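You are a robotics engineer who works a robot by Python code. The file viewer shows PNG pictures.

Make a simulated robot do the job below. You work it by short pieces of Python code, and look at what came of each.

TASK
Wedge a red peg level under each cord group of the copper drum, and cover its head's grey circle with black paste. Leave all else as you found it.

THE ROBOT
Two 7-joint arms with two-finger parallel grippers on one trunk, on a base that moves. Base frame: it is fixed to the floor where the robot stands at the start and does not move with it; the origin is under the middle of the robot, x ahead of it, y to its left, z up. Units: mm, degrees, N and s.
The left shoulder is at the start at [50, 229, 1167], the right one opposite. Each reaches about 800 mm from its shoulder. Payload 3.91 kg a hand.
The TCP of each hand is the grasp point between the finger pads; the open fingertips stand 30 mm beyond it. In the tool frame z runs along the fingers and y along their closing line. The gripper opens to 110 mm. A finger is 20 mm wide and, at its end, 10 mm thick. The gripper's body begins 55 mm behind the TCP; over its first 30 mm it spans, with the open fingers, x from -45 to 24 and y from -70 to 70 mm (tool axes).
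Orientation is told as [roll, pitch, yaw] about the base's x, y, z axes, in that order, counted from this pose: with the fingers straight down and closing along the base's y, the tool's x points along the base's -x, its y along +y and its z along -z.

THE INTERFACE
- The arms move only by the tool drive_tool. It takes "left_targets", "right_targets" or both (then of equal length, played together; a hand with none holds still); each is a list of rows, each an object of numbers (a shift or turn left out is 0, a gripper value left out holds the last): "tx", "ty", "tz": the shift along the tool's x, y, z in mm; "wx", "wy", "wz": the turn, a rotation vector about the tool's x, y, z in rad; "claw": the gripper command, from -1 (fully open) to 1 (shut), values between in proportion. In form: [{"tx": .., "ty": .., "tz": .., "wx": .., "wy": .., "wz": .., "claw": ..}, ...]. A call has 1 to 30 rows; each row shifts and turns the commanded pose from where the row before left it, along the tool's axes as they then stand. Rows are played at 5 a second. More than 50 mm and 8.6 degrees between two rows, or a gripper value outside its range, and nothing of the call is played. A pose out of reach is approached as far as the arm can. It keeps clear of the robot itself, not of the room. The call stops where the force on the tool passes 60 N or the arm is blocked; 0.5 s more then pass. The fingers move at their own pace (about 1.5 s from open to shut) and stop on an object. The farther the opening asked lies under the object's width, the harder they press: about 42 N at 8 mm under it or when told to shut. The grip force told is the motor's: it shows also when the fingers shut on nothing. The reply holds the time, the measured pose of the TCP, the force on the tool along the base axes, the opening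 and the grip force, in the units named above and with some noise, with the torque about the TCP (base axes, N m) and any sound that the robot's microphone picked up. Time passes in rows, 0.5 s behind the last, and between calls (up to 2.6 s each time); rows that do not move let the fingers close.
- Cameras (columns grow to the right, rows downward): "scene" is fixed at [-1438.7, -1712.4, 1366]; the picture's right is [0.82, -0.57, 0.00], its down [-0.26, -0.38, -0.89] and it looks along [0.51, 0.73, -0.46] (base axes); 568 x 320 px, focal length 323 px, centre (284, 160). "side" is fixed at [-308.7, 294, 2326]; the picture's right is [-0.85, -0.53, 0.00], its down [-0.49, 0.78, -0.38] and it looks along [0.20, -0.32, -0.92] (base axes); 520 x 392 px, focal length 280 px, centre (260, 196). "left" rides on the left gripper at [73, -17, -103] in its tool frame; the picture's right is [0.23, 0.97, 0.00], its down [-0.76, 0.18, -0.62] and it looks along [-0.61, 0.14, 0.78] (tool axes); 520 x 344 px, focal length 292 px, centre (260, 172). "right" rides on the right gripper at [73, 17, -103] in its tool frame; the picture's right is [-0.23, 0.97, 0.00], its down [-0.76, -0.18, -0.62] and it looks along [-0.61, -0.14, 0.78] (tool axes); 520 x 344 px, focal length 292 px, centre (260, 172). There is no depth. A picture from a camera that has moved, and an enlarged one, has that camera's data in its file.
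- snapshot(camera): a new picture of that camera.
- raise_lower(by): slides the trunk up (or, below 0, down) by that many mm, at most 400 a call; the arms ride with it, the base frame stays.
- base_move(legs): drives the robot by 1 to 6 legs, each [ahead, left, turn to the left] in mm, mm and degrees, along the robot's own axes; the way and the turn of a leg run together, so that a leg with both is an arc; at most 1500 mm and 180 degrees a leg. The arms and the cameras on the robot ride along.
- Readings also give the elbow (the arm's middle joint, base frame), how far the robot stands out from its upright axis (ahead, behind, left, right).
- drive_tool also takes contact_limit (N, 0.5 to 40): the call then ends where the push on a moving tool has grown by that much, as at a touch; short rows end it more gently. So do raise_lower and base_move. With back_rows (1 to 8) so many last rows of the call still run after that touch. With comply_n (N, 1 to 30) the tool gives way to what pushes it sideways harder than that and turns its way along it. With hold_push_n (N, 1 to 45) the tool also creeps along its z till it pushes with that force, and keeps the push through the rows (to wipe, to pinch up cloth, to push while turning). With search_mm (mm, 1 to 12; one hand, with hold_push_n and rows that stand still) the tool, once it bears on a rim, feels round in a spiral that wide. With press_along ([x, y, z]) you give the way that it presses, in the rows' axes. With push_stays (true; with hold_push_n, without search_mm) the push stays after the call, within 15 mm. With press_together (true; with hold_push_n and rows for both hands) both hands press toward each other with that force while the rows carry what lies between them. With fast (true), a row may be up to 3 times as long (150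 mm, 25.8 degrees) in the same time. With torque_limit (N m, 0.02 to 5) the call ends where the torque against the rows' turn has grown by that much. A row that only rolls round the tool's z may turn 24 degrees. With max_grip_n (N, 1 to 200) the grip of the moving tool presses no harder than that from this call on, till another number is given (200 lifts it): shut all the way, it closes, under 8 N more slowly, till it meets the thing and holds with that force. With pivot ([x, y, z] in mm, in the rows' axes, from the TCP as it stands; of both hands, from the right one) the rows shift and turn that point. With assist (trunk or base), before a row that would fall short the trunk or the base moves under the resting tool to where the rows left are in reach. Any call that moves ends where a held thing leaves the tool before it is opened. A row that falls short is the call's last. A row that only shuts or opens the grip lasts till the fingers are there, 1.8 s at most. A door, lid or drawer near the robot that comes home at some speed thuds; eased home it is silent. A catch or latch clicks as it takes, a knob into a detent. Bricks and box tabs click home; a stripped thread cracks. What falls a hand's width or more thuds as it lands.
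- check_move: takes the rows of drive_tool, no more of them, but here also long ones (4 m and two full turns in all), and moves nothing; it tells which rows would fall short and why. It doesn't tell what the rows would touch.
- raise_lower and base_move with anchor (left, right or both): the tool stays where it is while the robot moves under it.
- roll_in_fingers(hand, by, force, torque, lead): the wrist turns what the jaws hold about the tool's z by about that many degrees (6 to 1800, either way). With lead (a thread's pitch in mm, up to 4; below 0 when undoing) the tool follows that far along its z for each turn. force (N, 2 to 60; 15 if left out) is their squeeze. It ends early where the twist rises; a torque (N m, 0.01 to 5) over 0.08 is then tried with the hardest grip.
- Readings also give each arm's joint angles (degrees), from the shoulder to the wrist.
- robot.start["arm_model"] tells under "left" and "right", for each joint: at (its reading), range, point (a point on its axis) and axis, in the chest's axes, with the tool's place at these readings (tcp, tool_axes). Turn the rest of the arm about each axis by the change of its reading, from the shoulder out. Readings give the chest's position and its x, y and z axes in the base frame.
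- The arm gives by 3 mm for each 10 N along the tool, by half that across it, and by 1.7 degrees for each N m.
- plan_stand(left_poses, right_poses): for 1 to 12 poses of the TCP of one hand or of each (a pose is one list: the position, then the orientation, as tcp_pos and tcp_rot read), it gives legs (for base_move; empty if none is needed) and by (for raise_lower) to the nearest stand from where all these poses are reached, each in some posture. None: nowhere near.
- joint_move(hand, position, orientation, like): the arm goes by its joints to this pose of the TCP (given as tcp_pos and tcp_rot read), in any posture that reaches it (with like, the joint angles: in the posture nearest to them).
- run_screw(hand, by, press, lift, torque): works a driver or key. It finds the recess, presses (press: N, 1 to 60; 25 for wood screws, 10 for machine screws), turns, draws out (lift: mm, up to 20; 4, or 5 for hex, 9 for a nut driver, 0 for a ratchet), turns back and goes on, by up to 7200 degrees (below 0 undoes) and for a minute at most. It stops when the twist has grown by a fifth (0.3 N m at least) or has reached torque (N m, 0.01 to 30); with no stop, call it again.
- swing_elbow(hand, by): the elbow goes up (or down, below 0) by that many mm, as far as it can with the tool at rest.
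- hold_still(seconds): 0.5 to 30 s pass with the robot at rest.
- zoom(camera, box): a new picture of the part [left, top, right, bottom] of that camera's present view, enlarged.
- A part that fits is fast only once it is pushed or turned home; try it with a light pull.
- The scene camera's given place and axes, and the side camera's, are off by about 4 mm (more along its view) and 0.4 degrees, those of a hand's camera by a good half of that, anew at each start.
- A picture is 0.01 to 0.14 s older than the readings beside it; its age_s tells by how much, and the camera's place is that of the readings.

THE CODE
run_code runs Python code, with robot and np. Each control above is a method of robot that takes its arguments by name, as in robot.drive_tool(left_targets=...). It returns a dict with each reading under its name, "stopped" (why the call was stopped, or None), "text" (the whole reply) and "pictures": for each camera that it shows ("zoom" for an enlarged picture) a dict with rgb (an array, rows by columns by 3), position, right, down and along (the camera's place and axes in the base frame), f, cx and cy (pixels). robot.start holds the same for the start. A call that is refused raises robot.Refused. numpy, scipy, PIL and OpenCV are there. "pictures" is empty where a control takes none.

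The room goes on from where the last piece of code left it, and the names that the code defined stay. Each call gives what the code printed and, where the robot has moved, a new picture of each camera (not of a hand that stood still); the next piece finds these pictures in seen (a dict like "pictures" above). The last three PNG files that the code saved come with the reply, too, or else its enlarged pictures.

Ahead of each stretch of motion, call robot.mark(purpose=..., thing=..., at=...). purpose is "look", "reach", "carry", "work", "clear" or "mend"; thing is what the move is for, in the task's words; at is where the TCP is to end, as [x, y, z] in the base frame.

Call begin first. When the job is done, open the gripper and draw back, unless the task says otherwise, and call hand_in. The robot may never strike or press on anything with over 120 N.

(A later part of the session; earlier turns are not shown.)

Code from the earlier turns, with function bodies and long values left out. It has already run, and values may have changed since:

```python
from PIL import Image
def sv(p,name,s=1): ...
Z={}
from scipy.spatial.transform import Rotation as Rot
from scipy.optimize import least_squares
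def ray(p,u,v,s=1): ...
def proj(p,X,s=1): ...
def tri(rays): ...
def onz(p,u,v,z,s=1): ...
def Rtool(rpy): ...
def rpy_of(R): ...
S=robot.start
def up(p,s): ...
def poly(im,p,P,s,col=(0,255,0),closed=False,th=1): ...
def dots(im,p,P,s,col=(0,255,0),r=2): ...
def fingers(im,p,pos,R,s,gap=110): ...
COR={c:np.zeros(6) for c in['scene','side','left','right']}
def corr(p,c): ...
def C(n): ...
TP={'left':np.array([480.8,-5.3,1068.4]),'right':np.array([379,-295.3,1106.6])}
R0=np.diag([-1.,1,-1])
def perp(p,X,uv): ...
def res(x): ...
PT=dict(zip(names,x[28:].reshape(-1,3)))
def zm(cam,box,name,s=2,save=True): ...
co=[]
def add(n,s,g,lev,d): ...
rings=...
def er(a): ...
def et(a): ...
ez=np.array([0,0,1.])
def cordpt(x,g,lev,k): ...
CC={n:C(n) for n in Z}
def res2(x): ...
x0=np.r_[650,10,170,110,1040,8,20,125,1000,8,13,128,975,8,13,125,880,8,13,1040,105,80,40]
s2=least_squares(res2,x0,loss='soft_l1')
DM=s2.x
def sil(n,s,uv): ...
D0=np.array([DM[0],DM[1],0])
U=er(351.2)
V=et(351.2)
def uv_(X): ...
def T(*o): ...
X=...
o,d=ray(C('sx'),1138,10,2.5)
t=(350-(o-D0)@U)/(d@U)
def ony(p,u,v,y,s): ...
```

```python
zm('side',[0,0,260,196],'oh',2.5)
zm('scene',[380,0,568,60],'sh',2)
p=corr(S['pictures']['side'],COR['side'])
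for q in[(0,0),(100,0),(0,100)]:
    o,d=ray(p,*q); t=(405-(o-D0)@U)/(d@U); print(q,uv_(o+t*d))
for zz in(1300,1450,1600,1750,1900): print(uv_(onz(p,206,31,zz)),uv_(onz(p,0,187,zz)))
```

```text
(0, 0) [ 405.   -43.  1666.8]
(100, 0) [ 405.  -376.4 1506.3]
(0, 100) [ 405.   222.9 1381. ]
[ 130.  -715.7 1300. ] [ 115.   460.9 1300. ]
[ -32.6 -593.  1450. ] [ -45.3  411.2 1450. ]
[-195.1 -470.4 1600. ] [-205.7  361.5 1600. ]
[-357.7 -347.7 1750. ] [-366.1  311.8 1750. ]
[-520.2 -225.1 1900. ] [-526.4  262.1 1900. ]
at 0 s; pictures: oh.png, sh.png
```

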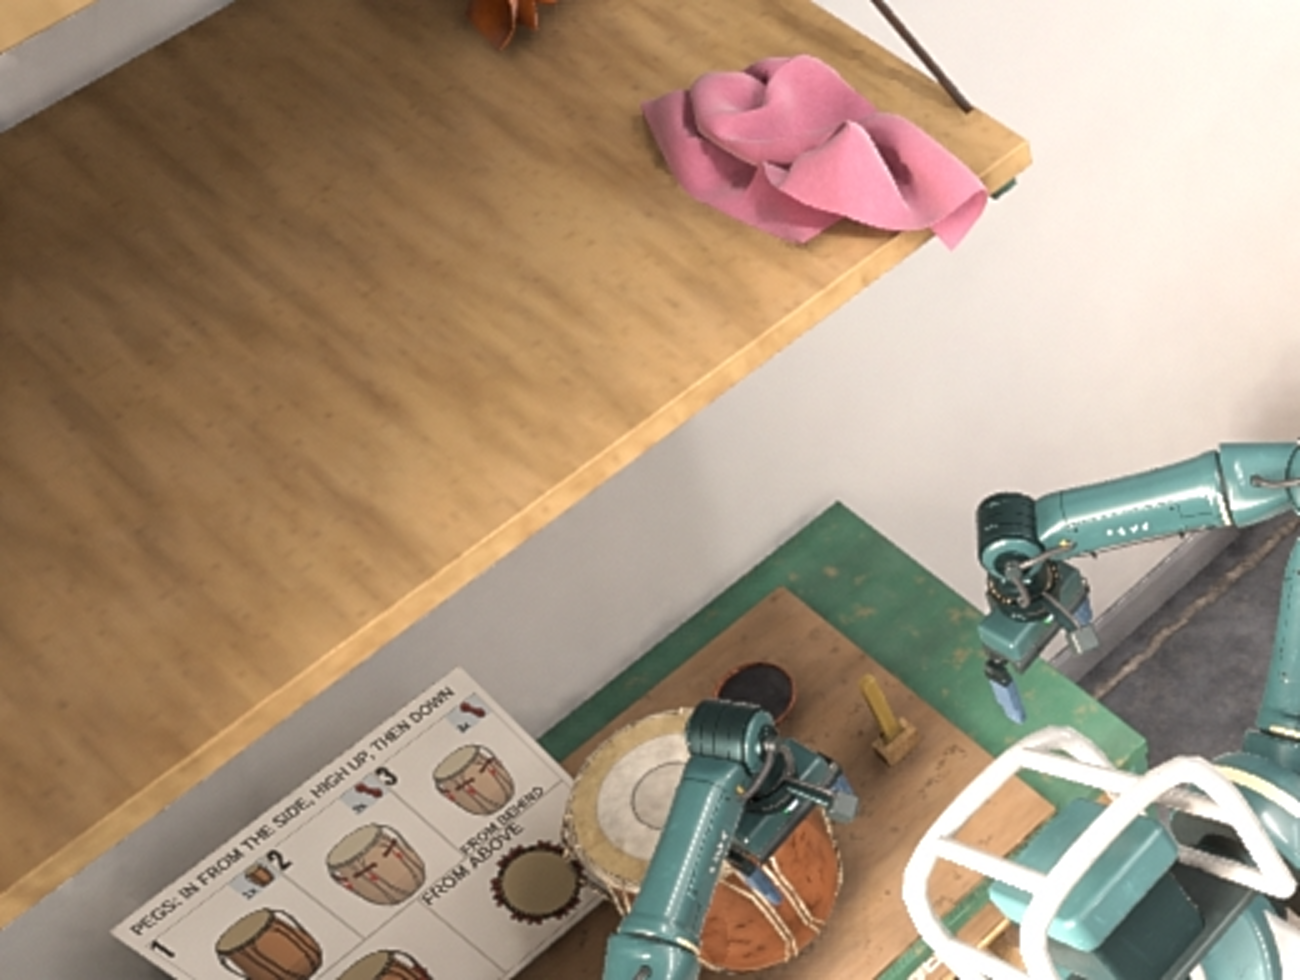

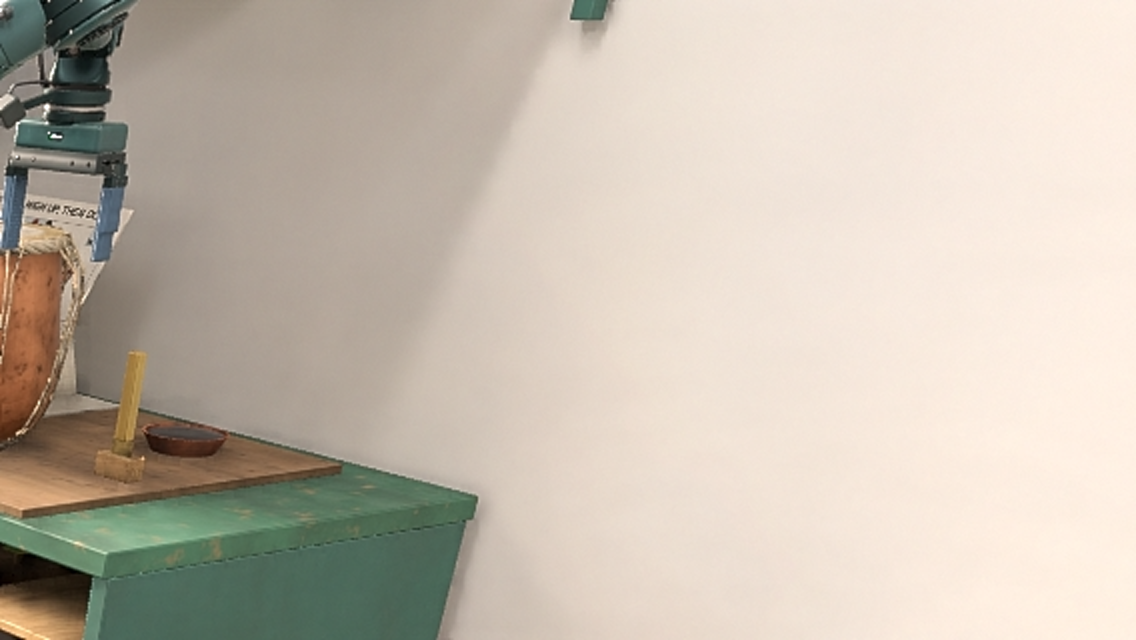

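```python
AM=S['arm_model']
def rv(a,t):
    K=np.array([[0,-a[2],a[1]],[a[2],0,-a[0]],[-a[1],a[0],0]]);return np.eye(3)+np.sin(t)*K+(1-np.cos(t))*K@K
MOD={h:dict(at=np.array(AM[h]['at']),rng=np.array(AM[h]['range']),P=np.array(AM[h]['point']),A=np.array([np.array(a)/np.linalg.norm(a) for a in AM[h]['axis']]),tcp=np.array(AM[h]['tcp']),R=np.array(AM[h]['tool_axes']).T) for h in AM}
def fk(h,q):
    m=MOD[h];R=np.eye(3);t=np.zeros(3);P=[];A=[]
    for i in range(7):
        P.append(R@m['P'][i]+t);A.append(R@m['A'][i])
        Ri=rv(m['A'][i],np.radians(q[i]-m['at'][i]));t=R@(m['P'][i]-Ri@m['P'][i])+t;R=R@Ri
    return R@m['tcp']+t,R@m['R'],np.array(P),np.array(A)
def Rz(a): return rv(ez,np.radians(a))
def ik(h,q,p,R,st,it=30,kn=0.0,ez_w=0):
    B=Rz(st[2]);c=np.array([st[0],st[1],st[3]]);p=B.T@(p-c);R=B.T@R;q=np.array(q,float);m=MOD[h]
    for _ in range(it):
        pp,RR,P,A=fk(h,q)
        e=np.r_[p-pp,200*Rot.from_matrix(R@RR.T).as_rotvec()]
        J=np.vstack([np.cross(A,pp-P).T,200*A.T]);Ji=J.T@np.linalg.inv(J@J.T+25*np.eye(6))
        u=(q-m['rng'].mean(1))/(np.diff(m['rng'])[:,0]/2)
        g=-kn*u**5
        if ez_w: g[:3]+=ez_w*np.cross(A[:3],P[3]-P[:3])[:,2]/300
        dq=Ji@e+(np.eye(7)-Ji@J)@g;dq*=min(1,0.3/max(1e-9,np.abs(dq).max()))
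        q=np.clip(q+np.degrees(dq),m['rng'][:,0],m['rng'][:,1])
    pp,RR,P,A=fk(h,q)
    return q,np.linalg.norm(np.r_[p-pp,200*Rot.from_matrix(R@RR.T).as_rotvec()]),P@B.T+c
def Rzx(z,x):
    z=z/np.linalg.norm(z);x=x-z*(x@z);x/=np.linalg.norm(x);return np.array([x,np.cross(z,x),z]).T
PHI={g:DM[2]+60*i for i,g in enumerate('ABCDEF')}
def Rins(g,al,s): a=np.radians(al);return Rzx(-np.sin(a)*er(PHI[g])-np.cos(a)*ez,s*et(PHI[g]))
def Rprs(g,al,s=1): a=np.radians(al);return Rzx(-np.sin(a)*er(PHI[g])-np.cos(a)*ez,s*(np.cos(a)*er(PHI[g])-np.sin(a)*ez))
def G(g,r,t,z): return D0+r*er(PHI[g])+t*et(PHI[g])+z*ez
def rtz(g,X): X=np.asarray(X)-D0; return np.array([X@er(PHI[g]),X@et(PHI[g]),X[2]])
def stand(u,v,yaw,dz): c=D0+u*U+v*V; return np.array([c[0],c[1],-8.8+yaw,1167+dz])
print('cage',ony(C('ow'),868,350,0,2.5))
rng=np.random.default_rng(0)
def best(h,p,R,st):
    out=[]
    for j7 in(-100,0,100):
        q,e,P=ik(h,[95,30,-100,70,-70,85,j7],p,R,st,50,kn=.25)
        q,e,P=ik(h,q,p,R,st,6)
        mg=np.minimum(q-MOD[h]['rng'][:,0],MOD[h]['rng'][:,1]-q).min()
        out.append((e>1,-mg,q,e,P))
    return min(out,key=lambda o:(o[0],o[1],o[3]))
for sp in[(-430,-60,-30,90),(-440,-30,-35,90),(-420,-120,-20,90)]:
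    st=stand(*sp);print(sp,st)
    tasks={'pk3':(PT['p3r']+24*ez,Rzx(-ez,-V)),'pk6':(PT['p6l']+24*ez,Rzx(-ez,-V))}
    for g,al,s in(('B',60,1),('C',50,1),('D',45,-1),('E',50,-1),('F',60,-1)):
        R=Rins(g,al,s)
        for t in(-105,105): tasks[g+str(t)]=(G(g,118,t,997)-24*R[:,2],R)
        R=Rprs(g,45);tasks[g+'p']=(G(g,118,0,925)-24*R[:,2],R)
    for k,(p,R) in tasks.items():
        b=best('left',p,R,st);print('  ',k,'mg %.0f err %.0f'%(-b[1],b[3]),b[2],'elb',uv_(b[4][3]),'wr',uv_(b[4][5]))
```

```text
cage [ 146.5    0.  1475.6]
(-430, -60, -30, 90) [ 205.7   30.6  -38.8 1257. ]
   pk3 mg 34 err 0 [  20.   101.4  -85.8  110.1 -107.8   25.4  -39.5] elb [-129.6  386.3 1297. ] wr [ -36.4  303.5 1023.4]
   pk6 mg 55 err 0 [ 30.8  92.  -83.1  76.8 -71.1  40.2 -83.8] elb [-111.1  378.8 1250.4] wr [  88.5  376.3 1025.5]
   B-105 mg 12 err 0 [ 101.7  -10.6 -128.9  115.6  -67.2  101.2  115.8] elb [ -50.3  -98.4 1306.1] wr [-242.9 -210.  1103.9]
   B105 mg 5 err 0 [  97.2   -4.8 -130.9   77.3  -86.4  110.2   75.4] elb [ -27.   -75.7 1282.6] wr [ -61.1 -315.1 1103.9]
   Bp mg 16 err 0 [  91.8    4.8 -126.7  102.3  -90.4   98.5    7.4] elb [   1.6  -33.3 1254.9] wr [-134.9 -233.  1076.4]
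   C-105 mg 5 err 0 [  93.3    5.8 -121.9   65.2  -52.9  109.6  112.9] elb [   3.6  -29.4 1264.1] wr [  49.7 -296.8 1134.5]
   C105 mg 0 err 22 [  85.4   10.3 -121.9   27.5  -76.5  115.    72.3] elb [  12.3   -6.1 1221.8] wr [ 231.9 -192.4 1134.9]
   Cp mg 7 err 0 [  82.5   13.5 -116.6   52.9  -72.   107.7    7.7] elb [  16.6    9.8 1208.4] wr [ 134.3 -233.4 1076.4]
   D-105 mg 4 err 0 [  83.6   24.6 -104.2   35.   -50.6  110.5  -48.6] elb [  32.5   66.1 1219.6] wr [ 269.2 -105.2 1148.4]
   D105 mg 4 err 0 [  87.1   56.2 -108.6   58.2  -57.4  110.5  -59. ] elb [  13.8  233.4 1241.1] wr [ 269.4  104.8 1148.4]
   Dp mg 10 err 0 [  76.    38.  -103.2   43.1  -56.8  105.1   32.9] elb [  29.9  141.4 1190.6] wr [ 269.3   -0.4 1076.4]
   E-105 mg 33 err 0 [ 66.4  71.4 -80.8  69.3 -41.7  82.3 -13.1] elb [ -34.   307.7 1212.9] wr [ 232.   191.4 1134.6]
   E105 mg 36 err 0 [ 46.3 108.1 -82.4 108.1 -31.7  67.4 -29.5] elb [-168.7  400.9 1312.4] wr [  50.3  296.6 1134.6]
   Ep mg 49 err 0 [ 47.3  85.6 -78.2  89.6 -42.7  65.9  69.9] elb [ -88.4  362.3 1230.7] wr [ 135.   233.  1076.3]
   F-105 mg 22 err 0 [  71.1  122.7 -114.5  122.2   -0.4   24.5  -30.1] elb [-263.9  421.  1298.6] wr [ -60.4  315.2 1104.1]
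   F105 mg 0 err 72 [  1.5 107.8 -98.7 144.  -93.  -51.6  35.2] elb [-125.9  376.7 1332.7] wr [-226.3  247.8 1080.2]
   Fp mg 6 err 0 [  74.3  118.6 -131.9  137.8 -154.     5.1 -157.3] elb [-248.5  422.1 1280.8] wr [-134.3  233.4 1076.4]
(-440, -30, -35, 90) [ 200.4   61.7  -43.8 1257. ]
   pk3 mg 31 err 0 [  19.3  102.8  -88.7  112.5 -114.    22.6  -28.9] elb [-104.6  389.2 1303.4] wr [ -36.4  303.5 1023.4]
   pk6 mg 52 err 0 [ 27.8  95.4 -85.5  80.5 -67.5  35.3 -81.4] elb [ -92.   384.9 1265.9] wr [  88.5  376.3 1025.5]
   B-105 mg 13 err 0 [ 101.8   -8.1 -129.5  112.4  -65.7  101.6  114.3] elb [ -55.2  -92.  1307.1] wr [-242.9 -210.  1103.9]
   B105 mg 4 err 0 [  96.1   -2.4 -130.9   73.4  -86.1  111.1   74. ] elb [ -30.9  -71.2 1277.1] wr [ -61.1 -315.1 1103.9]
   Bp mg 16 err 0 [  91.4    7.2 -126.1   99.3  -89.2   99.     6.6] elb [  -0.8  -29.9 1252.8] wr [-134.9 -233.  1076.4]
   C-105 mg 4 err 0 [  92.3    7.9 -121.4   61.4  -52.6  110.7  112.7] elb [   0.6  -27.5 1259. ] wr [  49.7 -296.8 1134.5]
   C105 mg 0 err 29 [  83.6   11.6 -119.2   21.8  -78.8  115.    70.7] elb [   7.3   -8.7 1213.1] wr [ 232.1 -192.7 1135.2]
   Cp mg 7 err 0 [  81.8   15.5 -115.6   49.6  -71.5  108.4    7.5] elb [  14.8   10.7 1205. ] wr [ 134.3 -233.4 1076.4]
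   D-105 mg 5 err 0 [  83.    27.3 -103.    33.5  -50.4  110.4  -47.7] elb [  34.7   69.8 1218. ] wr [ 269.2 -105.2 1148.4]
   D105 mg 5 err 0 [  86.    60.5 -106.5   59.9  -57.   109.9  -56.3] elb [  19.7  245.4 1239.5] wr [ 269.4  104.8 1148.4]
   Dp mg 11 err 0 [  75.2   41.5 -101.9   43.7  -56.   104.3   34.6] elb [  35.   149.6 1190.6] wr [ 269.3   -0.4 1076.4]
   E-105 mg 36 err 0 [ 63.7  75.6 -79.2  71.6 -40.3  79.4 -12.1] elb [ -26.4  320.6 1217.8] wr [ 232.   191.4 1134.6]
   E105 mg 33 err 0 [ 46.7 111.6 -85.6 110.7 -29.1  63.5 -30.2] elb [-154.1  410.2 1323.6] wr [  50.3  296.6 1134.6]
   Ep mg 52 err 0 [ 43.8  89.2 -77.4  91.8 -39.3  61.8  69.5] elb [ -73.9  371.2 1242.8] wr [ 135.   233.  1076.3]
   F-105 mg 19 err 0 [  75.6  127.5 -118.5  124.9   -4.1   21.3  -26.9] elb [-261.3  437.5 1291.4] wr [ -60.4  315.2 1104.1]
   F105 mg 0 err 86 [   9.9  104.8 -107.7  144.   -87.7  -54.2   29.4] elb [-106.4  387.8 1315.9] wr [-221.8  253.2 1073. ]
   Fp mg 4 err 0 [  81.7  123.5 -138.5  139.7 -156.1    9.5 -156.3] elb [-246.6  438.7 1265.2] wr [-134.3  233.4 1076.4]
(-420, -120, -20, 90) [ 206.4  -30.3  -28.8 1257. ]
   pk3 mg 42 err 0 [ 26.6  96.4 -82.2 102.1 -97.5  34.7 -59.9] elb [-192.5  371.  1271.4] wr [ -36.4  303.5 1023.4]
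   pk6 mg 62 err 0 [ 39.7  81.3 -79.7  64.2 -77.5  51.6 -92.1] elb [-148.5  347.8 1208.3] wr [  88.5  376.3 1025.5]
   B-105 mg 10 err 0 [ 101.9  -13.2 -129.3  122.1  -72.2  101.   116.9] elb [ -47.5 -103.5 1306.2] wr [-242.9 -210.  1103.9]
   B105 mg 6 err 0 [  98.6   -8.1 -130.4   83.4  -89.4  108.6   75.6] elb [ -30.  -81. 1290.] wr [ -61.1 -315.1 1103.9]
   Bp mg 17 err 0 [  92.6    2.  -127.9  107.4  -94.6   98.     6.3] elb [  -4.5  -32.6 1258.6] wr [-134.9 -233.  1076.4]
   C-105 mg 6 err 0 [  94.7    1.7 -122.7   69.7  -54.9  108.6  110.4] elb [  -5.8  -35.  1271.7] wr [  49.7 -296.8 1134.5]
   C105 mg 0 err 20 [  84.3    3.5 -119.9   24.8  -82.9  115.    66.6] elb [  -4.7  -25.6 1216.4] wr [ 231.9 -192.3 1134.9]
   Cp mg 8 err 0 [  83.2    8.7 -117.9   54.8  -74.7  107.4    4.5] elb [   2.7    1.1 1210.9] wr [ 134.3 -233.4 1076.4]
   D-105 mg 0 err 0 [  82.9   14.7 -104.8   26.7  -54.1  114.9  -56. ] elb [   9.4   31.  1214.5] wr [ 269.2 -105.2 1148.4]
   D105 mg 1 err 0 [  87.4   44.2 -112.1   47.2  -58.7  113.7  -68.5] elb [  -4.9  188.4 1239. ] wr [ 269.4  104.8 1148.4]
   Dp mg 5 err 0 [  76.    26.8 -104.6   32.   -60.4  109.7   24.3] elb [   6.3   98.9 1183.3] wr [ 269.3   -0.4 1076.4]
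   E-105 mg 25 err 0 [ 72.8  59.8 -86.   58.2 -43.   89.9 -18.1] elb [ -50.7  263.7 1207.1] wr [ 232.   191.4 1134.6]
   E105 mg 37 err 0 [ 48.4  98.1 -76.6  99.1 -38.1  78.3 -27.3] elb [-203.1  374.2 1276.7] wr [  50.3  296.6 1134.6]
   Ep mg 39 err 0 [ 54.7  75.9 -79.9  80.6 -48.   75.9  68.4] elb [-119.1  329.1 1205.4] wr [ 135.   233.  1076.3]
   F-105 mg 30 err 0 [ 55.8 111.7 -99.2 113.8   5.4  31.9 -33.4] elb [-270.1  383.4 1308.5] wr [ -60.4  315.2 1104.1]
   F105 mg 0 err 31 [  -0.7  114.3  -88.4  144.  -105.2  -43.3   52.6] elb [-193.5  350.5 1366.6] wr [-236.1  226.6 1096. ]
   Fp mg 13 err 0 [  44.2  108.9 -102.5  131.5 -148.    -5.1 -158.5] elb [-248.6  380.2 1312.6] wr [-134.3  233.4 1076.4]
at 0 s; pictures: none, as the robot has not moved
```

```python
def lerp(a,b,t):
    return (a[0]+(b[0]-a[0])*t, a[1]@Rot.from_rotvec(Rot.from_matrix(a[1].T@b[1]).as_rotvec()*t).as_matrix(), a[2]+(b[2]-a[2])*t)
def ang(A,B): return np.degrees(Rot.from_matrix(A.T@B).magnitude())
def eff(a,b,v=42,w=8): return max(np.linalg.norm(a[0]-b[0])/v,ang(a[1],b[1])/w,abs(a[2]-b[2])/14)
def path(W,v=42,w=8,blend=.4,ein=True,eout=True):
    # W: list of (pos,R,gap[,blend]); rounded corners, eased ends
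    D=[W[0][:3]]
    for i in range(1,len(W)):
        if i==len(W)-1:
            a=D[-1];D+=[lerp(a,W[i],t) for t in np.linspace(0,1,9)[1:]]
        else:
            bl=W[i][3] if len(W[i])>3 else blend
            l0=eff(W[i-1],W[i]);l1=eff(W[i],W[i+1]);l=min(l0,l1)*bl
            a=lerp(W[i],W[i-1],min(bl,1.6*l/l0));b=lerp(W[i],W[i+1],min(bl,1.6*l/l1));c=D[-1]
            D+=[lerp(c,a,t) for t in np.linspace(0,1,7)[1:]]
            D+=[lerp(lerp(a,W[i],t),lerp(W[i],b,t),t) for t in np.linspace(0,1,11)[1:]]
    s=np.r_[0,np.cumsum([eff(D[i],D[i+1],v,w)+1e-9 for i in range(len(D)-1)])]
    n=1
    while True:
        wt=np.ones(n)
        if ein: wt=np.minimum(wt,(np.arange(n)+1)/2.5)
        if eout: wt=np.minimum(wt,(np.arange(n)[::-1]+1)/3.5)
        if wt.sum()>=s[-1]: break
        n+=1
    out=[]
    for t in np.cumsum(wt)/wt.sum()*s[-1]:
        i=min(np.searchsorted(s,t)-1,len(D)-2);out.append(lerp(D[i],D[i+1],min(1,(t-s[i])/(s[i+1]-s[i]))))
    return out
def claw(g): return float(np.clip(1-2*g/110,-1,1))
def rows(a,P):
    out=[]
    for b in P:
        d=a[1].T@(b[0]-a[0]);w=Rot.from_matrix(a[1].T@b[1]).as_rotvec()
        r=dict(zip(['tx','ty','tz','wx','wy','wz'],map(float,np.r_[d,w])))
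        if abs(b[2]-a[2])>1e-6: r['claw']=claw(b[2])
        out.append(r);a=b
    return out
def box(x,y,z,n=(4,7,3)): return np.array([[a,b,c] for a in np.linspace(*x,n[0]) for b in np.linspace(*y,n[1]) for c in np.linspace(*z,n[2])])
def handpts(g,h='left'):
    g=max(g,17)/2;F=np.vstack([box((-10,10),(g,g+10),(3,30),(3,2,5)),box((-12,12),(g,g+16),(-55,0),(3,2,7))]);F=np.vstack([F,F*[1,-1,1]])
    B=np.vstack([box((-45,24),(-max(60,g+15),max(60,g+15)),(-85,-55),(6,13,2)),box((-45,32),(-60,60),(-112,-85),(3,5,2))])
    Wr=np.array([[0,0,-135],[0,0,-190]]);Cm=np.array([[73,-17 if h=='left' else 17,-103]])
    return {'fing':(F,0),'body':(B,0),'wrist':(Wr,np.array([42,58])),'cam':(Cm,24)}
SZ=np.array([791,799,817,834,858,880,900,917,944,972,1000,1028.]);SR=np.array([83,85,99,109.5,115.4,117.6,116.3,114,110.9,107.8,104.8,101.3])
def shell(z): return np.interp(z,SZ,SR)
def cordr(z): return np.interp(z,[885,981.8,1012.8,1040,1051],[119.4,133.1,129.6,110,105])
def segd(X,A,B):
    d=B-A;t=np.clip(np.einsum('nmk,mk->nm',X[:,None]-A[None],d)/(d*d).sum(1),0,1)
    return np.linalg.norm(X[:,None]-A[None]-t[...,None]*d[None],axis=2).min(1)
def sdf(X):
    pr=np.array(list(zip(SR,SZ))+[(107,1031),(110,1040),(107,1051),(0,1052)]);q=np.c_[np.linalg.norm((X-D0)[:,:2],axis=1),X[:,2]]
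    d=segd(q,pr[:-1],pr[1:]);d=np.where((q[:,0]<np.interp(q[:,1],pr[:,1],pr[:,0]))&(q[:,1]<1052),-d,d)
    A=[];B=[]
    for g in PHI:
        for t,t0 in((-18,-28),(-11,-12),(11,12),(18,28)):
            c=[G(g,119.4,t,885),G(g,133.1,t,982),G(g,129.6,t,1013),G(g,109,t0,1042)];A+=c[:-1];B+=c[1:]
    dc=segd(X,np.array(A),np.array(B))-1.5
    u=(X-D0)@U;v=(X-D0)@V
    ds=np.hypot(segd(np.c_[u,X[:,2]],np.array([[143,793.]]),np.array([[298,1056.]])),np.maximum(0,np.maximum(46-v,v-470)))
    return {'shell':d,'cord':dc,'sheet':ds,'board':X[:,2]-791,'wall':400-u,'brush':segd(X,np.array([[633,-238.7,791]]),np.array([[633,-238.7,935]]))-12}
def clear(P,h='left',lim=30):
    m={}
    for i,(p,R,g) in enumerate(P):
        for k,(X,r) in handpts(g,h).items():
            for o,d in sdf(p+X@R.T).items():
                d=(d-r).min()
                if d<m.get((k,o),(lim,))[0]: m[k,o]=(round(float(d),1),i)
    return m
CUR={'left':(np.array([480.8,-5.3,1068.4]),R0.copy(),110),'right':(TP['right'].copy(),R0.copy(),110)}
LAST=S
def stnow(): 
    c=LAST['chest position'];return np.array([c[0],c[1],LAST['robot x, y, heading'][2],c[2]])
def sim(P,h='left',q=None,st=None,every=5,kn=0.03):
    q=np.array(LAST[h+'_joint angles']) if q is None else q;st=stnow() if st is None else st;worst=999
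    for i,(p,R,g) in enumerate(P):
        q,e,J=ik(h,q,p,R,st,8,kn=kn)
        X=np.vstack([np.linspace(J[1],J[3],6),np.linspace(J[3],J[5],7)]);d=min(v.min() for v in sdf(X).values())-55;worst=min(worst,d)
        if i%every==every-1 or i==len(P)-1 or e>2: print('  ',i,q,'e%.0f'%e,'elb',J[3],'clr %.0f'%d)
    return q
def show(r,h='left'):
    print('stop:',r['stopped'],'| t',r['clock'],'pos',r[h+'_tcp_pos'],'rot',r[h+'_tcp_rot'],'F',r[h+'_wrist_force'],'T',r[h+'_wrist_torque'],'gap',r[h+'_finger_gap'],r[h+'_gripper_force'],'q',r[h+'_joint angles'],'elb',r[h+'_elbow'],'chest',r['chest position'])
    ex=[l for l in r['text'].split('\n') if l.split(':')[0] not in S]
    if ex: print('  ',ex)
def meas(h='left'): return np.array(LAST[h+'_tcp_pos']),Rtool(LAST[h+'_tcp_rot'])
def play(P,h='left',quiet=False,**kw):
    global LAST
    for i in range(0,len(P),30):
        Q=P[i:i+30];r=robot.drive_tool(**{h+'_targets':rows(CUR[h],Q)},**kw);LAST=r;CUR[h]=Q[-1]
        p,R=meas(h);dp=p-Q[-1][0];da=ang(R,Q[-1][1])
        if not quiet: show(r,h);print('   off',dp,'%.1f'%da)
        if r['stopped'] or np.linalg.norm(dp)>12:
            CUR[h]=(p,R,Q[-1][2]);return r
    return r
def chk(P,h='left'):
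    k=int(np.ceil(len(P)/30));Q=P[::-1][::k][::-1]
    print(robot.check_move(**{h+'_targets':rows(CUR[h],Q)})['text'])
def mark(purpose,thing,at): robot.mark(purpose=purpose,thing=thing,at=[round(float(a),1) for a in at])
RP=Rzx(-ez,-V)
PC=[(PT['p%dr'%i]+PT['p%dl'%i])/2 for i in range(1,7)]
print(np.array([uv_(p) for p in PC]))
kn=PC[0]+36*V
hov=(kn-55*V+105*ez,RP,60)
P1=path([CUR['left'],(np.array([462,150,1050.]),Rzx(-ez,er(215)),90),hov])
print(len(P1),clear(P1));q=sim(P1)
RA=Rins('A',84,1)
def held(g,R,r,t,z,gap=0): return (G(g,r,t,z)-24*R[:,2],R,gap)
P2=path([hov,(kn+60*ez,RP,32),(kn+24*ez,RP,32)])+path([(kn+24*ez,RP,0),(kn+90*ez,RP,0),held('A',RA,135,-175,997),held('A',RA,117.5,-108,997)])+path([held('A',RA,117.5,-108,997),held('A',RA,117.5,-37,997),held('A',RA,119,-37,925)])
print(len(P2),clear(P2));sim(P2,q=q);chk(P1+P2)
```

```text
[[-120.9  339.6  810.9]
 [ -78.9  339.5  810.9]
 [ -37.1  339.6  810.8]
 [   4.9  339.7  810.8]
 [  46.7  339.8  810.9]
 [  89.   339.9  810.4]]
13 {('fing', 'cord'): (14.6, 3), ('fing', 'shell'): (29.4, 3)}
   4 [105.7  34.9 -98.8  96.3 -77.2  88.9 -87. ] e0 elb [ 305.5  391.2 1235.4] clr 153
   9 [  95.7   46.2 -103.9   78.2  -84.1   81.2  -79.9] e0 elb [ 276.6  440.6 1184.3] clr 154
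   12 [  90.    44.6 -102.5   63.6  -84.4   78.8  -80.4] e0 elb [ 283.5  433.7 1162. ] clr 175
27 {('fing', 'board'): (13.9, 4), ('fing', 'cord'): (7.5, 26), ('fing', 'shell'): (2.6, 26)}
   4 [ 78.7  40.9 -99.   45.9 -84.7  72.2 -94. ] e0 elb [ 290.8  418.  1114.7] clr 179
   9 [ 85.8  60.6 -95.6  87.3 -99.2  60.2 -69.5] e0 elb [ 217.6  490.4 1152. ] clr 211
   14 [  71.1   70.6  -88.1  119.4 -159.3   43.   -18.8] e0 elb [ 164.2  515.6 1127.6] clr 214
   15 [  60.4   69.7  -79.4  123.2 -164.    45.3  -10.9] e42 elb [ 160.   513.9 1107.5] clr 209
   16 [  48.2   67.5  -69.2  127.3 -164.    49.5   -6.7] e98 elb [ 155.  509. 1081.] clr 200
   17 [  38.3   62.7  -61.6  131.7 -164.    55.3   -6. ] e153 elb [ 153.9  497.4 1048.6] clr 193
   18 [  34.4   55.   -57.9  132.5 -164.    59.7  -11.9] e168 elb [ 165.8  474.2 1014.2] clr 168
   19 [  32.2   49.1  -55.2  131.8 -164.    61.4  -17.3] e168 elb [173.3 453.6 990.4] clr 144
   20 [  29.7   45.3  -52.2  131.2 -164.    61.6  -21.5] e168 elb [173.  439.1 973.2] clr 127
   21 [  27.5   41.4  -50.1  131.4 -164.    62.6  -25.3] e171 elb [172.4 423.4 957. ] clr 111
   22 [  28.1   36.5  -52.   131.8 -164.    66.2  -27.7] e183 elb [181.6 401.6 944. ] clr 98
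   23 [  29.    32.8  -56.8  131.3 -164.    69.2  -26.5] e204 elb [189.1 384.  935.8] clr 90
   24 [  26.9   33.3  -59.2  130.  -164.    67.8  -23.5] e223 elb [179.8 386.  931.7] clr 86
   25 [  26.    33.8  -60.9  129.1 -164.    67.2  -21.2] e235 elb [174.8 388.1 930.4] clr 84
   26 [  26.5   34.4  -62.8  128.6 -164.    67.4  -19.1] e242 elb [175.6 390.5 932.5] clr 87
left hand would fall short: row 16, 17, 18, 19, 20 (row 16: the arm would meet the robot's body; short by 31.0 mm and 5.0 degrees; another posture of the arm reaches the last pose; with assist the robot looks for a place from which the rows are in reach)
at 0 s; pictures: scene, side
```

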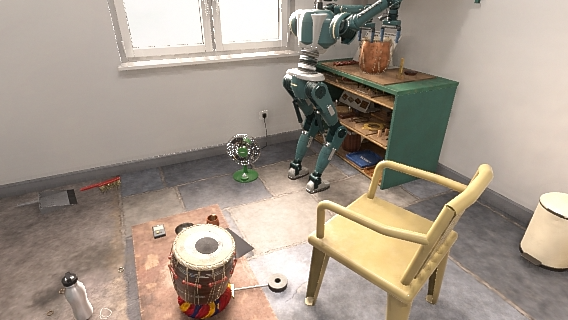

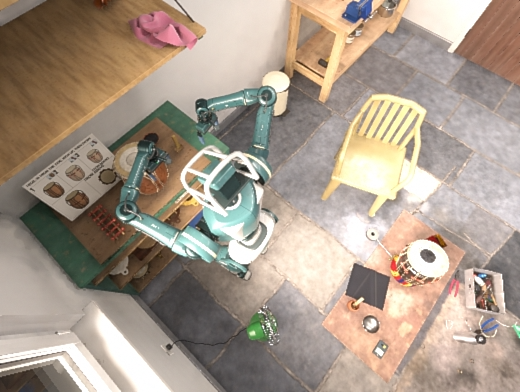

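```python
q0=q.copy()
for g,al,s in(('A',60,1),('A',50,1),('F',84,1),('F',60,1)):
    R=Rins(g,al,s)
    P2=path([hov,(kn+60*ez,RP,32),(kn+24*ez,RP,32)])+path([(kn+24*ez,RP,0),(kn+90*ez,RP,0),held(g,R,135,-150,997),held(g,R,117.5,-108,997)])+path([held(g,R,117.5,-108,997),held(g,R,117.5,-39,997)])+path([held(g,R,117.5,-39,997),held(g,R,119,-39,940)])
    Rq=Rprs(g,48)
    P2+=path([P2[-1],held(g,R,160,-39,970,40),held(g,Rq,160,0,975,104),held(g,Rq,119,0,935,104)])
    print(g,al,len(P2),clear(P2));sim(P2,q=q0,every=6);chk(P1+P2)
```

```text
A 60 42 {('fing', 'board'): (13.9, 4), ('fing', 'cord'): (1.3, 34), ('fing', 'shell'): (-1.4, 24), ('body', 'cord'): (18.3, 41)}
   5 [ 80.3  42.1 -98.4  48.1 -85.3  74.1 -93. ] e0 elb [ 288.3  423.1 1122.3] clr 195
   11 [  86.4   64.   -94.5  111.5 -122.6   55.2  -40.6] e0 elb [ 202.1  499.9 1155.1] clr 189
   17 [  78.3   48.8  -89.8  124.6 -160.    68.9   -9.5] e0 elb [ 263.6  450.1 1121.8] clr 154
   22 [  78.2   37.7  -96.6  121.3 -164.    74.6   -1. ] e9 elb [ 300.6  403.9 1111.6] clr 128
   23 [  79.1   37.1 -100.7  120.4 -164.    73.4    2.4] e19 elb [ 302.8  401.3 1113.8] clr 125
   24 [  81.1   36.4 -104.4  119.8 -164.    72.6    5.4] e22 elb [ 306.2  398.4 1121.1] clr 123
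   25 [  83.8   36.3 -106.9  121.3 -164.    73.1    7.5] e18 elb [ 308.   398.2 1132.4] clr 129
   26 [  86.3   36.7 -108.5  124.2 -164.    74.7    9. ] e14 elb [ 307.9  400.2 1143.1] clr 142
   27 [  88.4   37.3 -109.3  127.6 -164.    76.8    9.5] e8 elb [ 306.7  403.1 1152.7] clr 157
   29 [  93.4   36.6 -111.9  129.8 -161.5   76.    -2.2] e0 elb [ 308.9  400.  1174.4] clr 168
   35 [ 104.5   29.9 -117.6  127.  -147.7   70.2  -44.8] e0 elb [ 320.1  369.3 1227. ] clr 162
   41 [ 101.7   22.5 -119.8  113.9 -143.8   64.7  -75. ] e0 elb [ 338.   332.8 1216.2] clr 106
every row is in reach
A 50 41 {('fing', 'board'): (13.9, 4), ('fing', 'cord'): (-1.3, 33), ('fing', 'shell'): (-3.6, 23), ('body', 'cord'): (18.3, 40)}
   5 [ 80.3  42.  -98.4  48.  -85.3  74.  -93. ] e0 elb [ 288.4  423.  1122.2] clr 195
   11 [  88.9   61.4  -94.5  113.1 -121.1   59.5  -38. ] e0 elb [ 214.8  492.5 1161.5] clr 183
   17 [  86.3   42.2  -92.2  120.4 -143.4   72.6  -11.6] e0 elb [ 291.3  423.7 1149.9] clr 143
   23 [  82.    36.2  -98.5  117.3 -152.6   71.9   -3.9] e0 elb [ 307.9  397.1 1126.9] clr 111
   29 [  91.6   36.4 -103.6  126.9 -147.3   76.6  -19. ] e0 elb [ 310.1  398.3 1169. ] clr 160
   35 [ 102.    29.5 -112.6  125.2 -142.    73.1  -57.5] e0 elb [ 323.5  366.7 1216.6] clr 160
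   40 [  98.8   24.  -116.6  113.9 -144.6   66.6  -77.8] e0 elb [ 337.6  339.7 1201.8] clr 106
every row is in reach
F 84 48 {('fing', 'board'): (13.9, 4), ('fing', 'cord'): (8.0, 25), ('fing', 'shell'): (5.0, 29), ('body', 'cord'): (18.3, 47)}
   5 [ 80.3  42.1 -98.4  48.1 -85.3  74.  -93. ] e0 elb [ 288.4  423.1 1122.3] clr 195
   11 [  78.1   48.3  -81.6   57.9  -72.7   60.4 -116.1] e0 elb [ 265.8  448.3 1123.7] clr 229
   17 [  74.7   21.2  -51.9    9.3  -49.7   74.9 -172. ] e25 elb [ 336.7  327.5 1100.5] clr 196
   18 [  70.4   23.2  -47.4   19.2  -47.8   74.2 -170.1] e44 elb [ 327.5  338.8 1081.4] clr 187
   19 [  69.2   21.3  -43.5   19.2  -46.9   76.  -170. ] e61 elb [ 328.8  330.3 1075.4] clr 172
   20 [  68.7   19.8  -39.6   19.2  -50.8   76.  -172. ] e47 elb [ 330.4  323.1 1072.9] clr 161
   21 [  66.9   19.1  -33.4   20.6  -56.6   75.6 -172. ] e44 elb [ 328.4  321.3 1065.5] clr 158
   22 [  60.1   21.9  -28.5   34.4  -61.    72.4 -172. ] e22 elb [ 310.2  337.  1036.3] clr 158
   23 [  52.    25.5  -26.7   50.5  -62.4   67.7 -171.4] e0 elb [ 283.6  355.7 1006. ] clr 150
   28 [  42.4   23.7  -20.    56.4  -67.4   67.4 -172. ] e4 elb [256.  348.4 967.1] clr 121
   29 [  41.8   22.2  -17.7   55.1  -69.5   68.7 -172. ] e8 elb [256.  341.9 963.4] clr 116
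   30 [  41.3   22.3  -15.9   56.1  -70.8   69.7 -172. ] e4 elb [254.1 342.7 962. ] clr 116
   33 [  40.9   25.8  -12.5   60.7  -72.9   75.  -172. ] e5 elb [247.9 361.1 966.8] clr 121
   34 [  41.9   25.   -10.7   60.9  -77.1   78.7 -172. ] e22 elb [252.3 357.7 969.1] clr 123
   35 [  42.7   23.8   -8.7   61.3  -81.7   82.1 -172. ] e39 elb [256.8 352.4 970.4] clr 124
   36 [  43.5   23.1   -7.8   62.   -85.5   84.8 -172. ] e57 elb [260.4 349.3 972.4] clr 126
   37 [  44.2   23.3   -8.5   63.2  -87.8   86.3 -172. ] e74 elb [262.6 350.2 975.3] clr 129
   38 [  44.9   24.1  -10.2   64.8  -89.3   86.9 -172. ] e91 elb [263.7 353.7 978.8] clr 133
   39 [  45.5   25.3  -12.5   66.7  -90.3   86.9 -172. ] e107 elb [263.9 358.9 982.7] clr 137
   40 [  46.2   26.8  -15.2   68.9  -91.1   86.3 -172. ] e122 elb [263.5 365.4 987. ] clr 141
   41 [  46.8   28.6  -18.3   71.3  -91.7   85.4 -172. ] e137 elb [262.6 373.  991.8] clr 146
   42 [  47.5   30.6  -21.6   74.   -92.2   83.9 -172. ] e151 elb [261.2 381.5 997.3] clr 151
   43 [  48.4   32.8  -25.2   76.8  -92.7   82.1 -172. ] e164 elb [ 259.4  390.7 1003.8] clr 158
   44 [  49.5   35.1  -29.1   79.8  -93.3   79.8 -172. ] e177 elb [ 257.4  400.4 1011.2] clr 160
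   45 [  50.5   35.4  -34.4   80.4  -94.3   75.3 -172. ] e185 elb [ 259.4  400.6 1014.1] clr 139
   46 [  51.4   34.6  -38.8   78.6  -93.6   71.3 -172. ] e187 elb [ 263.6  396.1 1015.1] clr 118
   47 [  52.4   34.4  -41.9   77.5  -92.6   68.9 -172. ] e188 elb [ 266.6  394.4 1017.6] clr 107
left hand would fall short: row 11, 12, 13, 17, 18, 19, 20, 21 (row 11: joint 7 at its end (1 is at the shoulder); short by 5.0 mm and 2.0 degrees; another posture of the arm reaches the last pose; with assist the robot looks for a place from which the rows are in reach)
F 60 45 {('fing', 'board'): (13.9, 4), ('fing', 'cord'): (1.3, 37), ('fing', 'shell'): (-1.4, 27), ('body', 'cord'): (18.3, 44)}
   5 [ 80.2  42.  -98.4  48.  -85.3  74.  -93. ] e0 elb [ 288.4  423.  1122.2] clr 195
   11 [  81.8   42.4  -83.3   51.7  -75.    66.9 -119.8] e0 elb [ 289.1  424.5 1134.2] clr 212
   16 [  79.3   24.2  -64.4   22.9  -58.9   72.2 -165.4] e15 elb [ 335.8  340.6 1120.9] clr 185
   17 [  78.5   22.6  -61.4   22.9  -57.4   72.9 -167. ] e23 elb [ 338.1  333.1 1117.3] clr 172
   23 [  66.6   39.5  -59.1   67.5  -64.3   58.3 -148.9] e0 elb [ 282.6  414.  1076.3] clr 140
   29 [  59.3   39.4  -53.7   66.   -66.2   59.1 -154.2] e0 elb [ 269.8  414.2 1048.8] clr 142
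   34 [  56.6   40.7  -44.5   71.   -74.4   68.3 -172. ] e21 elb [ 260.7  421.6 1044. ] clr 166
   35 [  54.4   38.8  -39.1   72.   -79.5   71.8 -172. ] e41 elb [ 260.8  414.5 1033.6] clr 165
   36 [  52.6   37.   -34.7   73.1  -84.1   74.8 -172. ] e62 elb [ 261.   407.7 1024.9] clr 164
   37 [  51.8   36.3  -32.8   74.4  -86.8   76.4 -172. ] e83 elb [ 260.7  404.7 1020.9] clr 163
   38 [  51.4   36.2  -32.2   75.9  -88.4   77.2 -172. ] e105 elb [ 260.1  404.5 1019.7] clr 162
   39 [  51.4   36.5  -32.5   77.4  -89.5   77.3 -172. ] e127 elb [ 259.  406. 1020.] clr 162
   40 [  51.5   37.2  -33.3   79.   -90.2   77.  -172. ] e148 elb [ 257.7  408.7 1021.4] clr 161
   41 [  51.7   38.   -34.5   80.7  -90.8   76.2 -172. ] e170 elb [ 256.2  412.1 1023.5] clr 160
   42 [  51.8   37.1  -37.4   80.5  -92.    73.4 -172. ] e185 elb [ 258.9  407.2 1021.4] clr 140
   43 [  52.3   35.5  -40.6   78.7  -92.3   70.2 -172. ] e187 elb [ 263.8  399.6 1019.3] clr 118
   44 [  52.9   34.9  -43.    77.5  -91.8   68.2 -172. ] e188 elb [ 266.8  396.3 1020. ] clr 107
left hand would fall short: row 15, 24, 25, 26, 27, 28, 29 (row 15: joint 7 at its end (1 is at the shoulder); short by 12.0 mm and 4.0 degrees; another posture of the arm reaches the last pose; with assist the robot looks for a place from which the rows are in reach)
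at 0 s; pictures: scene, side
```

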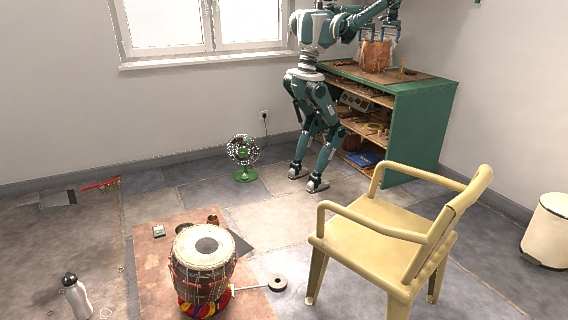

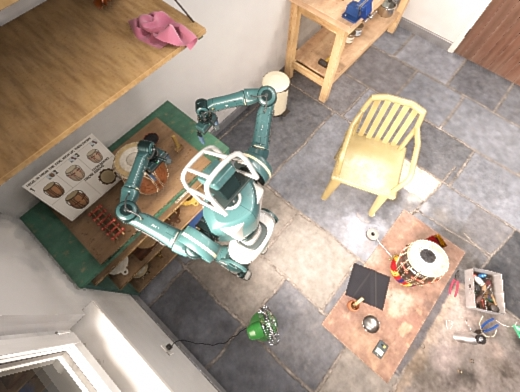

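```python
mark('reach','red peg',kn+24*ez)
hov=(kn-35*V+90*ez,RP,34)
P1=path([CUR['left'],(np.array([458,150,1052.]),Rzx(-ez,er(212)),75),hov])
print(clear(P1));r=play(P1)
def hp(name,box=None,h='left',s=2,pose=None):
    p=zm(h,box or [0,0,520,344],name,s)
    if pose is not None:
        pm,Rm=meas(h);dR=pose[1]@Rm.T
        for k in('right','down','along'): p[k]=dR@p[k]
        p['position']=pose[0]+pose[1]@np.array([73,-17 if h=='left' else 17,-103])
    return C(name)
def ball(im,p,X,r,s,col=(0,255,0)):
    d=X-p['position'];d/=np.linalg.norm(d);a=np.cross(d,[0.3,0.2,1]);a/=np.linalg.norm(a);b=np.cross(d,a)
    poly(im,p,[X+r*(np.cos(t)*a+np.sin(t)*b) for t in np.linspace(0,2*np.pi,40)],s,col)
p=hp('h1');im=up(p,2)
for c in PC:
    for sg in(-1,1): ball(im,p,c+sg*36*V,10,2)
Image.fromarray(im).save('h1.png')
```

```text
{('fing', 'cord'): (20.4, 2)}
stop: None | t 3.0 pos [573.8, 379.9, 902.5] rot [0.1, 0.1, 81.6] F [-0.1, -0.3, 0.0] T [0.0, 0.01, 0.01] gap 35.7 0.0 q [87.7, 44.6, -101.2, 59.2, -84.6, 78.2, -84.3] elb [284.9, 432.3, 1152.2] chest [-0.2, 0.6, 1165.8]
   ["left joints allow a turn about the tool's z of: [80.0, -260.0]"]
   off [1.3 0.7 1.6] 0.4
at 3 s; pictures: scene, left, side, h1.png
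```

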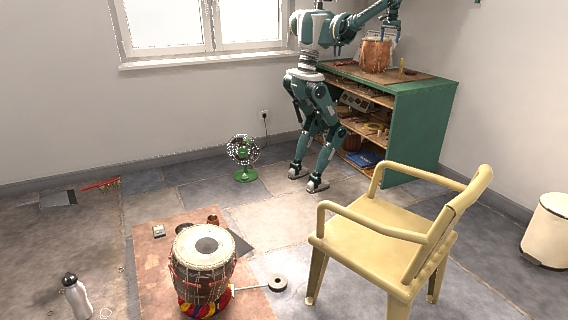

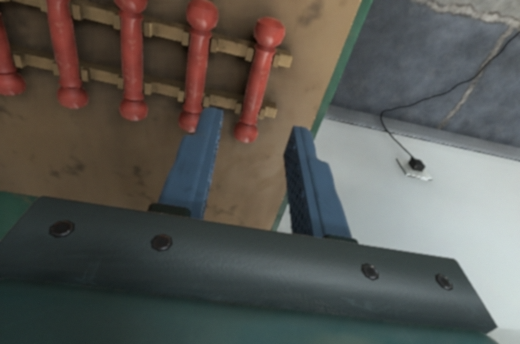

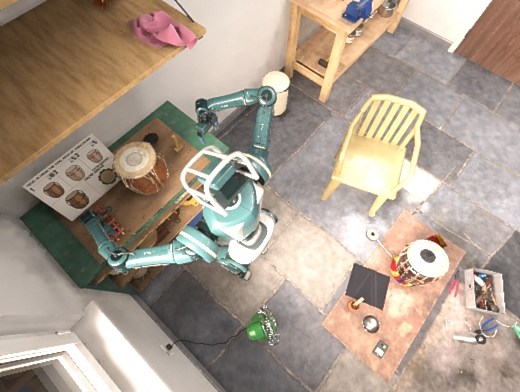

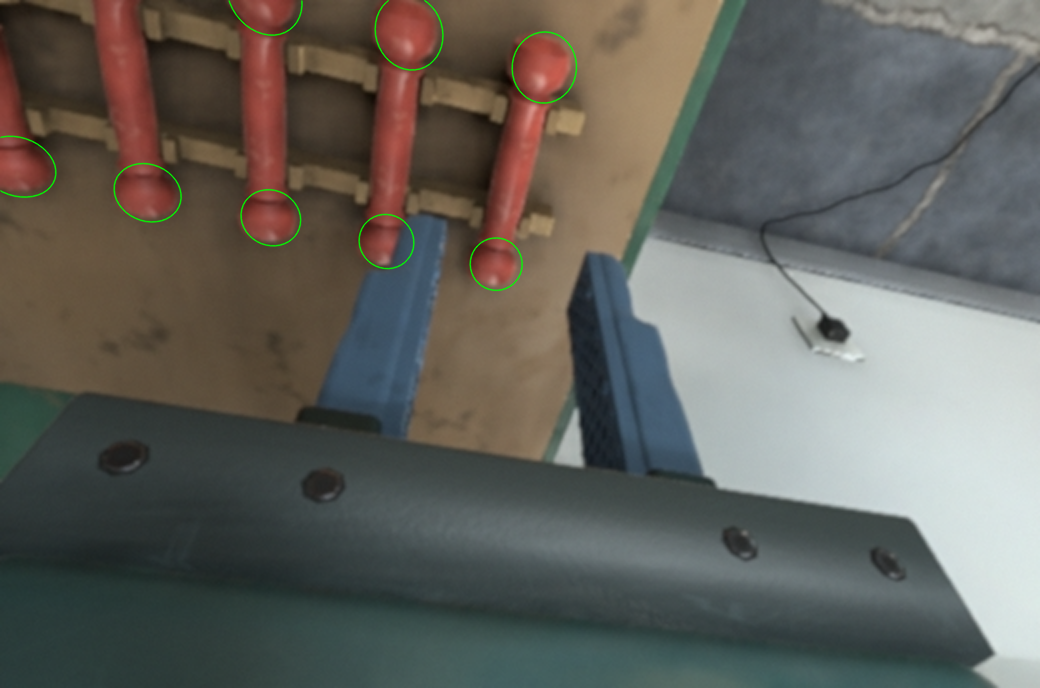

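```python
def drum_ov(im,p,s,gs='ABCDEF',col=(0,255,0)):
    for r in(40,100.6): poly(im,p,[D0+r*er(a)+1051*ez for a in range(0,361,5)],s,col)
    for g in gs:
        for t,t0 in((-18,-28.4),(-11.2,-12),(11.2,12),(18,28.4)):
            dots(im,p,[G(g,119.4,t,885),G(g,133.1,t,981.8),G(g,129.4,t,1012.8),G(g,np.sqrt(106.7**2-t0**2),t0,1051.5)],s,col,3)
zm('side',[106,135,180,197],'dref',2.5);im=up(Z['dref'],2.5);drum_ov(im,C('dref'),2.5);Image.fromarray(im).save('dref.png')
P=path([CUR['left'],(kn+58*ez,RP,34),(kn+23.5*ez,RP,34)],v=25)
r=play(P)
r=play([(CUR['left'][0],RP,0)])
p=hp('h1');im=up(p,2)
for c in PC:
    for sg in(-1,1): ball(im,p,c+sg*36*V,9.3,2)
Image.fromarray(im).save('h1.png')
```

```text
stop: None | t 4.6 pos [579.0, 413.5, 833.9] rot [0.0, 0.0, 81.5] F [-1.0, 0.8, 0.4] T [0.03, -0.02, 0.0] gap 35.7 0.0 q [79.2, 40.8, -100.4, 45.6, -83.4, 71.7, -94.1] elb [292.5, 419.3, 1115.9] chest [-0.2, 0.6, 1165.8]
   ["left joints allow a turn about the tool's z of: [70.0, -270.0]"]
   off [ 1.1 -0.3 -0.5] 0.3
stop: None | t 5.5 pos [578.9, 413.4, 834.2] rot [0.0, 0.0, 81.5] F [0.1, 0.5, 0.8] T [0.03, 0.02, 0.0] gap 17.2 42.1 q [79.2, 40.8, -100.4, 45.7, -83.4, 71.8, -94.1] elb [292.5, 419.3, 1115.9] chest [-0.3, 0.6, 1165.8]
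   ['left_mean force: [0.09, -0.02, -0.18]', 'right_mean force: [-0.08, -0.03, -0.2]', "left joints allow a turn about the tool's z of: [70.0, -270.0]"]
   off [ 1.  -0.4 -0.2] 0.3
at 6 s; pictures: scene, left, side, dref.png, h1.png
```

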